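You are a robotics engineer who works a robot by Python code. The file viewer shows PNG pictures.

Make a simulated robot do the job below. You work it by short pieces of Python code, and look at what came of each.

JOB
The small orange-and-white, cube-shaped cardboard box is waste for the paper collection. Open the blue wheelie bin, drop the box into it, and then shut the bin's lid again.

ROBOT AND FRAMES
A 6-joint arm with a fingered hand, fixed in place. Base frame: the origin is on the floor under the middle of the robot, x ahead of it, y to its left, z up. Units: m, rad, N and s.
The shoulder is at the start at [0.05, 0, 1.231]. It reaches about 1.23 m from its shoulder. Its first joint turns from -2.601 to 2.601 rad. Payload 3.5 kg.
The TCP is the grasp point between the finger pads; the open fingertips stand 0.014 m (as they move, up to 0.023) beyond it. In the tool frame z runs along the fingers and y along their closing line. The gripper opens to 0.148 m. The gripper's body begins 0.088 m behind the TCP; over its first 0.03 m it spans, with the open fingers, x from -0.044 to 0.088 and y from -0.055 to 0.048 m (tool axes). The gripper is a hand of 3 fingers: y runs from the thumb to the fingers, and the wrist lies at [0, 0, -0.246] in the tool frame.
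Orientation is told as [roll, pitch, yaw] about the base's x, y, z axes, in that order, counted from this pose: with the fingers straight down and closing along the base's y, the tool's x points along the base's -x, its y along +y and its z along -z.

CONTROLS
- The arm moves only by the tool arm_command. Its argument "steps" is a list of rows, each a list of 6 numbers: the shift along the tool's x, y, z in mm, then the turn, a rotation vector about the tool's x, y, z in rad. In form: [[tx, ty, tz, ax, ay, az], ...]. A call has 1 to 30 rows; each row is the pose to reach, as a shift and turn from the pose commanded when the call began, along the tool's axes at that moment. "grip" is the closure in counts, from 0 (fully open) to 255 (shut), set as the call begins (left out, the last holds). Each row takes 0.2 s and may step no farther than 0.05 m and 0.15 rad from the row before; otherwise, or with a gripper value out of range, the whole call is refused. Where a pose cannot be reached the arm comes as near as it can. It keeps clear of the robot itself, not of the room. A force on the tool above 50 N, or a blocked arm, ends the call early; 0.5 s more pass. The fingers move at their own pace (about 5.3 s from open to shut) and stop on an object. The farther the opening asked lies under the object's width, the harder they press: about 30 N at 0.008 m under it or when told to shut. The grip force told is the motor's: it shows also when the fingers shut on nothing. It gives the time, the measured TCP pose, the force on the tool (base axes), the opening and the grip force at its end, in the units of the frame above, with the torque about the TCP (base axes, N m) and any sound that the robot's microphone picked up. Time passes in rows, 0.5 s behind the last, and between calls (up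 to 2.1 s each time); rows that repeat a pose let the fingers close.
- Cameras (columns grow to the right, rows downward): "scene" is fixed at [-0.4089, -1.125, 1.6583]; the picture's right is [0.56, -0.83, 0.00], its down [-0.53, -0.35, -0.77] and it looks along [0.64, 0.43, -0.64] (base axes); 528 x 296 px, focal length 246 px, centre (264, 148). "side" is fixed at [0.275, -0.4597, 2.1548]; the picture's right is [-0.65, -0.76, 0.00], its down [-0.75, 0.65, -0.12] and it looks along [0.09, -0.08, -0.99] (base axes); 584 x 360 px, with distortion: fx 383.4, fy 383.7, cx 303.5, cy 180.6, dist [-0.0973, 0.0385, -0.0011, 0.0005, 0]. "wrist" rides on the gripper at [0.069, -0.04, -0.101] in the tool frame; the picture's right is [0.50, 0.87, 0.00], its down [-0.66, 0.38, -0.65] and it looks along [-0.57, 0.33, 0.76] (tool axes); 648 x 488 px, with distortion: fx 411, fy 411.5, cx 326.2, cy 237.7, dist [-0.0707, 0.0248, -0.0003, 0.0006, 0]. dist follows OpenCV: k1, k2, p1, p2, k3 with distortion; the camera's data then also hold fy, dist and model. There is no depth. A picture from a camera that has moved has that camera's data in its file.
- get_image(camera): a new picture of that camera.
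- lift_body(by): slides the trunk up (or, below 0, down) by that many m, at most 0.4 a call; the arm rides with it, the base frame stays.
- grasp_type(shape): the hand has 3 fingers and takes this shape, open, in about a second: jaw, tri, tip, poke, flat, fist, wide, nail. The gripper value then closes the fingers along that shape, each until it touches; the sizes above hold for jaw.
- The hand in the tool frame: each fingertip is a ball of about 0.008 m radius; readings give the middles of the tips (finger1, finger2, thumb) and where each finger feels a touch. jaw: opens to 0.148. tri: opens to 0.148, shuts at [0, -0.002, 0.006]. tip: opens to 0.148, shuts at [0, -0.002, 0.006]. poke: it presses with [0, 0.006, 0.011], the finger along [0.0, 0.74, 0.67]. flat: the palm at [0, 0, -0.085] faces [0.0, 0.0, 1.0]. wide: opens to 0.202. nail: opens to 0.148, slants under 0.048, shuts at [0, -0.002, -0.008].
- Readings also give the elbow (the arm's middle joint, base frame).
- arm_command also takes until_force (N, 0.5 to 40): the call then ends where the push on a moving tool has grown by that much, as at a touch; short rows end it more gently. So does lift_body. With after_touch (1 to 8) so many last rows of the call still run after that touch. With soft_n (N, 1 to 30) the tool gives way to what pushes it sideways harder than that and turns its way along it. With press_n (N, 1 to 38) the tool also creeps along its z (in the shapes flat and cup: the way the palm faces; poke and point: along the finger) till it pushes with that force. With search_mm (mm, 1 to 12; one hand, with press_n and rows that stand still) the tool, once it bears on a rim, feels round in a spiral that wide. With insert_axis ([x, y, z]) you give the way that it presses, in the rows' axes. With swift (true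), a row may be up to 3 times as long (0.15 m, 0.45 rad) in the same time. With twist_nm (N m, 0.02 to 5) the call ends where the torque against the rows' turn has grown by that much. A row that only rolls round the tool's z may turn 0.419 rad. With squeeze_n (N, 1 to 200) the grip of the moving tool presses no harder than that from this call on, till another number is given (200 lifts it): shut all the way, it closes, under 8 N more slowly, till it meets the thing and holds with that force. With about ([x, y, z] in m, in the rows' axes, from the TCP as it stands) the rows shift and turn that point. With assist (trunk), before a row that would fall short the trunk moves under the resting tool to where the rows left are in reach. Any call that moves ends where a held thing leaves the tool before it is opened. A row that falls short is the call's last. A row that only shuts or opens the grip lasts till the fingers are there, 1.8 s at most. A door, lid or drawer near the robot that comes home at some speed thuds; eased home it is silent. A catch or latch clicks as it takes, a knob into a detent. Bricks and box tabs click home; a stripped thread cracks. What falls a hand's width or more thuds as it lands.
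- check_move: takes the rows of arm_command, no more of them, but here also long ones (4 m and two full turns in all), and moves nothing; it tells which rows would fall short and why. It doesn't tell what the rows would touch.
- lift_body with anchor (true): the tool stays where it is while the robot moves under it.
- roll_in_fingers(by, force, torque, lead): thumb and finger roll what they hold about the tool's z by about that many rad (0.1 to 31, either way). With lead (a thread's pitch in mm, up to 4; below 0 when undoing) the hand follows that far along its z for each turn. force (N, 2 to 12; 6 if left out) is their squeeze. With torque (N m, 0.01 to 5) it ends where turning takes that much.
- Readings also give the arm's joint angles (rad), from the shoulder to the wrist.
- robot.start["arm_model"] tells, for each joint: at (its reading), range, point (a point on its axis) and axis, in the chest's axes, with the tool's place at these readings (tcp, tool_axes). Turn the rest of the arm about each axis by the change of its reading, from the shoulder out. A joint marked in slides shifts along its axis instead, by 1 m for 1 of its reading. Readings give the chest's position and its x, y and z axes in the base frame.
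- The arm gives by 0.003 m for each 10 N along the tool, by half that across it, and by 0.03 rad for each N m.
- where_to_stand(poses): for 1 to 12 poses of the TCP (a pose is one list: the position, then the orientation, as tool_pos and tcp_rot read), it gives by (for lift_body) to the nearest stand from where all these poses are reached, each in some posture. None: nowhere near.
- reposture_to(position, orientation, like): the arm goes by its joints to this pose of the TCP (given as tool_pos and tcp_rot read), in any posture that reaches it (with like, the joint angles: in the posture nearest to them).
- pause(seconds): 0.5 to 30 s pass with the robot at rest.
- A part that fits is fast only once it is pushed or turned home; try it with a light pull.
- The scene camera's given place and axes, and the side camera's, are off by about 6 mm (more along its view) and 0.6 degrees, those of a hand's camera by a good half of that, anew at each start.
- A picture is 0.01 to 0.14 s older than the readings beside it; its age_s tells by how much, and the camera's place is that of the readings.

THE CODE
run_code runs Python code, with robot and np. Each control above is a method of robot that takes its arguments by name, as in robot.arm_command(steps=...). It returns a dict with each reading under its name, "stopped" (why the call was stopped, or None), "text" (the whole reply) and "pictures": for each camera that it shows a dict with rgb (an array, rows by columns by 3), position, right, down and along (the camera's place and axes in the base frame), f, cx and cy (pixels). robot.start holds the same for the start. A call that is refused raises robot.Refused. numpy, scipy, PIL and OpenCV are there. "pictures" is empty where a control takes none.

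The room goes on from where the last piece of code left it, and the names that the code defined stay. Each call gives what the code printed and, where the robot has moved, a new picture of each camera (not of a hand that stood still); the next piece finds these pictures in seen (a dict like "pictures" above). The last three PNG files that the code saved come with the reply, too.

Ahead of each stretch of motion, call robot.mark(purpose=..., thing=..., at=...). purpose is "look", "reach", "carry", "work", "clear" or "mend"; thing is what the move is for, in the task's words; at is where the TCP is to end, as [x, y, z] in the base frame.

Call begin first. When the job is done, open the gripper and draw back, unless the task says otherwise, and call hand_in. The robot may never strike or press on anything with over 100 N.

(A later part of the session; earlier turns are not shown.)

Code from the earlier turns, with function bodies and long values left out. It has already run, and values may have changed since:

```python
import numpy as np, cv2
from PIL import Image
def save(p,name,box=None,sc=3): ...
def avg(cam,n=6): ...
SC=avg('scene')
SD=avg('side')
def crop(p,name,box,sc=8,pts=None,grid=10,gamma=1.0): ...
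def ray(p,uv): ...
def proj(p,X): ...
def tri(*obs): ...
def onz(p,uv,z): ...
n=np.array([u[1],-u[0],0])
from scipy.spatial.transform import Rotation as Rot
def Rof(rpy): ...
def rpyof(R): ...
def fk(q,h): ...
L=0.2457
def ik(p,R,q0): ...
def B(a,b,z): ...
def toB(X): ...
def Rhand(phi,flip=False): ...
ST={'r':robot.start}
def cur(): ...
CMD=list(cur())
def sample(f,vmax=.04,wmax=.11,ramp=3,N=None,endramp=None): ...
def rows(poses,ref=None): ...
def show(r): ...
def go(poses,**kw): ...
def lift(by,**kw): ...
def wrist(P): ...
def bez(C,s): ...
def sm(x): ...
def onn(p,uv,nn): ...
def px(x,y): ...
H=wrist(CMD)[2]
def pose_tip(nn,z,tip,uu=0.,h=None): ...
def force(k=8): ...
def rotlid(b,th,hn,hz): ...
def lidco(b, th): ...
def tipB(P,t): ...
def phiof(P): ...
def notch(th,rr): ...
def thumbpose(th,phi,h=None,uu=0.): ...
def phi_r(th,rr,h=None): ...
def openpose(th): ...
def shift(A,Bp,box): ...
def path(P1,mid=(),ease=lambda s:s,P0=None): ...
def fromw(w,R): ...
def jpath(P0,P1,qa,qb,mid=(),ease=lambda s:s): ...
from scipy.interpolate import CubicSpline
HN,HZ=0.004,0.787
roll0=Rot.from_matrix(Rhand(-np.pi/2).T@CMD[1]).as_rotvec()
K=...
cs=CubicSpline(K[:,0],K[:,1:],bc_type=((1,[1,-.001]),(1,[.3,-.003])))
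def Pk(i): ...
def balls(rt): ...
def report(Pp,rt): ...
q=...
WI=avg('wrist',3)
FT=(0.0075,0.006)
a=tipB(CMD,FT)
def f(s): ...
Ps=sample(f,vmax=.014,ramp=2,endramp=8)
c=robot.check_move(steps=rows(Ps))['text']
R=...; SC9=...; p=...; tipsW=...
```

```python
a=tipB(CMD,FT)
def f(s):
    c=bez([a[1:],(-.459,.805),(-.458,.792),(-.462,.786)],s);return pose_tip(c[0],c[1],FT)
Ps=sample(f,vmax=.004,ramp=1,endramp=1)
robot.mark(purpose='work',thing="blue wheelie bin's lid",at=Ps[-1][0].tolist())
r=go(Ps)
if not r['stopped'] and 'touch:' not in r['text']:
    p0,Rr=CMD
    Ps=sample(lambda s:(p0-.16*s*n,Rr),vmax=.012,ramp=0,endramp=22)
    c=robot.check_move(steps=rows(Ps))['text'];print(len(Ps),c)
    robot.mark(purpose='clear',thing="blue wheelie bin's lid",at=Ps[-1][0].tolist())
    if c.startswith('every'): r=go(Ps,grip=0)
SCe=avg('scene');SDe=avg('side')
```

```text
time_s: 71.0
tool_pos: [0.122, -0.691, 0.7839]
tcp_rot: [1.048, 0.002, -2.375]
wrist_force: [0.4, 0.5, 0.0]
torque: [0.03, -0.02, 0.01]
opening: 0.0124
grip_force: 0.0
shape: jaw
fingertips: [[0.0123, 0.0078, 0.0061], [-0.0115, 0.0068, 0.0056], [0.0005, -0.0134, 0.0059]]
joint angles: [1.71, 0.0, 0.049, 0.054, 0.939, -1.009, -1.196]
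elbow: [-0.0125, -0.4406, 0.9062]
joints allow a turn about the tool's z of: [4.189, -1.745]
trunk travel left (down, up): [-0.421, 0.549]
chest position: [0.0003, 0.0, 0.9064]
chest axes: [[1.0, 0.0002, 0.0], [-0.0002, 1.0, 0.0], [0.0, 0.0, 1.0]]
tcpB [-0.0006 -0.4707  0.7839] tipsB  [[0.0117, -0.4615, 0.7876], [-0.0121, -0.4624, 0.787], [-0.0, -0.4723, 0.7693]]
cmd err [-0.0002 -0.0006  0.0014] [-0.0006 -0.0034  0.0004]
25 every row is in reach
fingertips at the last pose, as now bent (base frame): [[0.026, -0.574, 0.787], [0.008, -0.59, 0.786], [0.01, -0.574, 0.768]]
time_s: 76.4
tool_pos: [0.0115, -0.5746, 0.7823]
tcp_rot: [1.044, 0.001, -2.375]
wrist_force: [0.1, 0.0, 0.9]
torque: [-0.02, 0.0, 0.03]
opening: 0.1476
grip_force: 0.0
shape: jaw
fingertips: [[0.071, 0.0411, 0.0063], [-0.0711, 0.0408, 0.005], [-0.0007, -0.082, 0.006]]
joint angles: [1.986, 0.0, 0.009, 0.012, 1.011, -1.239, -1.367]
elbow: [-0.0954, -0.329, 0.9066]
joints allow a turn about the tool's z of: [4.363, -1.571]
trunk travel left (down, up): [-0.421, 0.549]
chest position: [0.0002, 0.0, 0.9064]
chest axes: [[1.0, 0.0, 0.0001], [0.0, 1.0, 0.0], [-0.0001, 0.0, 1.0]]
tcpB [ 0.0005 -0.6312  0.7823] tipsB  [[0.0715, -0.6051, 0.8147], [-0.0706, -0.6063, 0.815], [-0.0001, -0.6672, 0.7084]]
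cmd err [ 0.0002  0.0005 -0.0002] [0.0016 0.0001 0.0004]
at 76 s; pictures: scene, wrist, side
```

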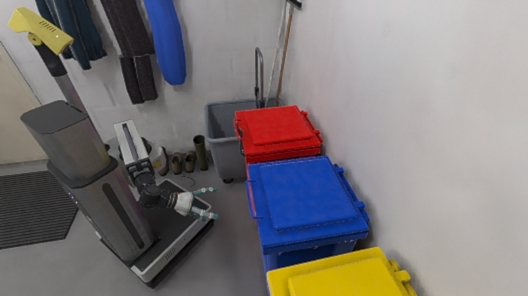

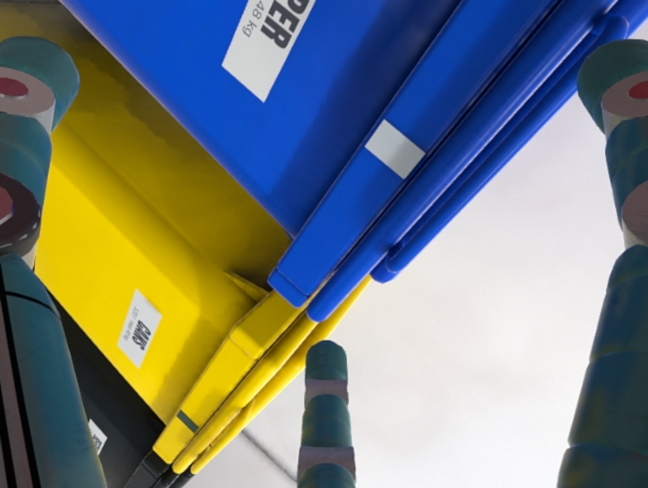

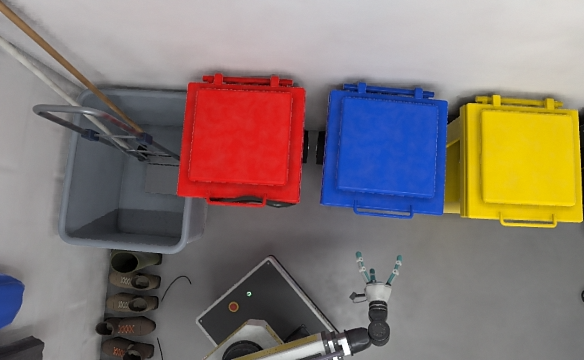

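```python
print('blue lid',shift(SC,SCe,(240,160,290,250)),shift(SD,SDe,(345,190,450,222)))
print('red',shift(SD,SDe,(230,70,310,210)),'yellow',shift(SD,SDe,(455,90,584,232)))
for nm,a,b in (('a.png',SC,SCe),('b.png',SD,SDe)):
    d=np.abs(a['rgb'].astype(int)-b['rgb'].astype(int)).max(2);im=Image.fromarray(np.clip(d*3,0,255).astype(np.uint8));im.resize((im.width*2,im.height*2)).save(nm)
```

```text
blue lid (array([-0.0019,  0.0158], dtype=float32), 0.9973865574459604) (array([-0.0514,  0.022 ], dtype=float32), 0.9976190254011362)
red (array([-0.0386,  0.0062], dtype=float32), 0.999119170521772) yellow (array([-0.0084, -0.002 ], dtype=float32), 0.9999306024215906)
at 76 s; pictures: a.png, b.png
```

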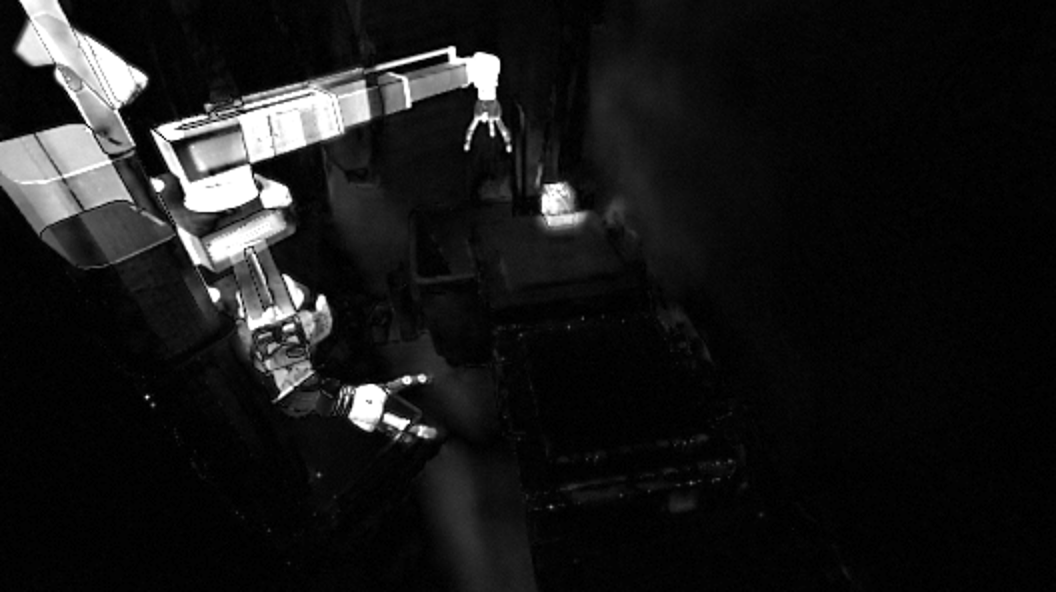

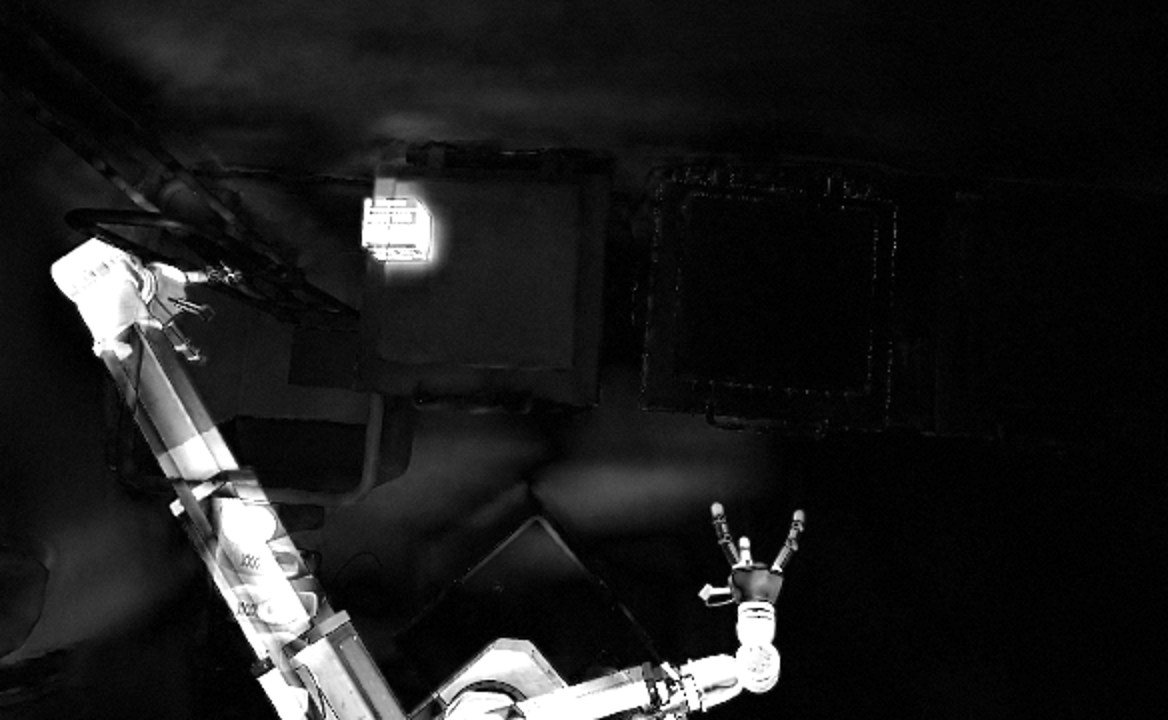

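Request:
hand_in()

```text
Handed in.
```

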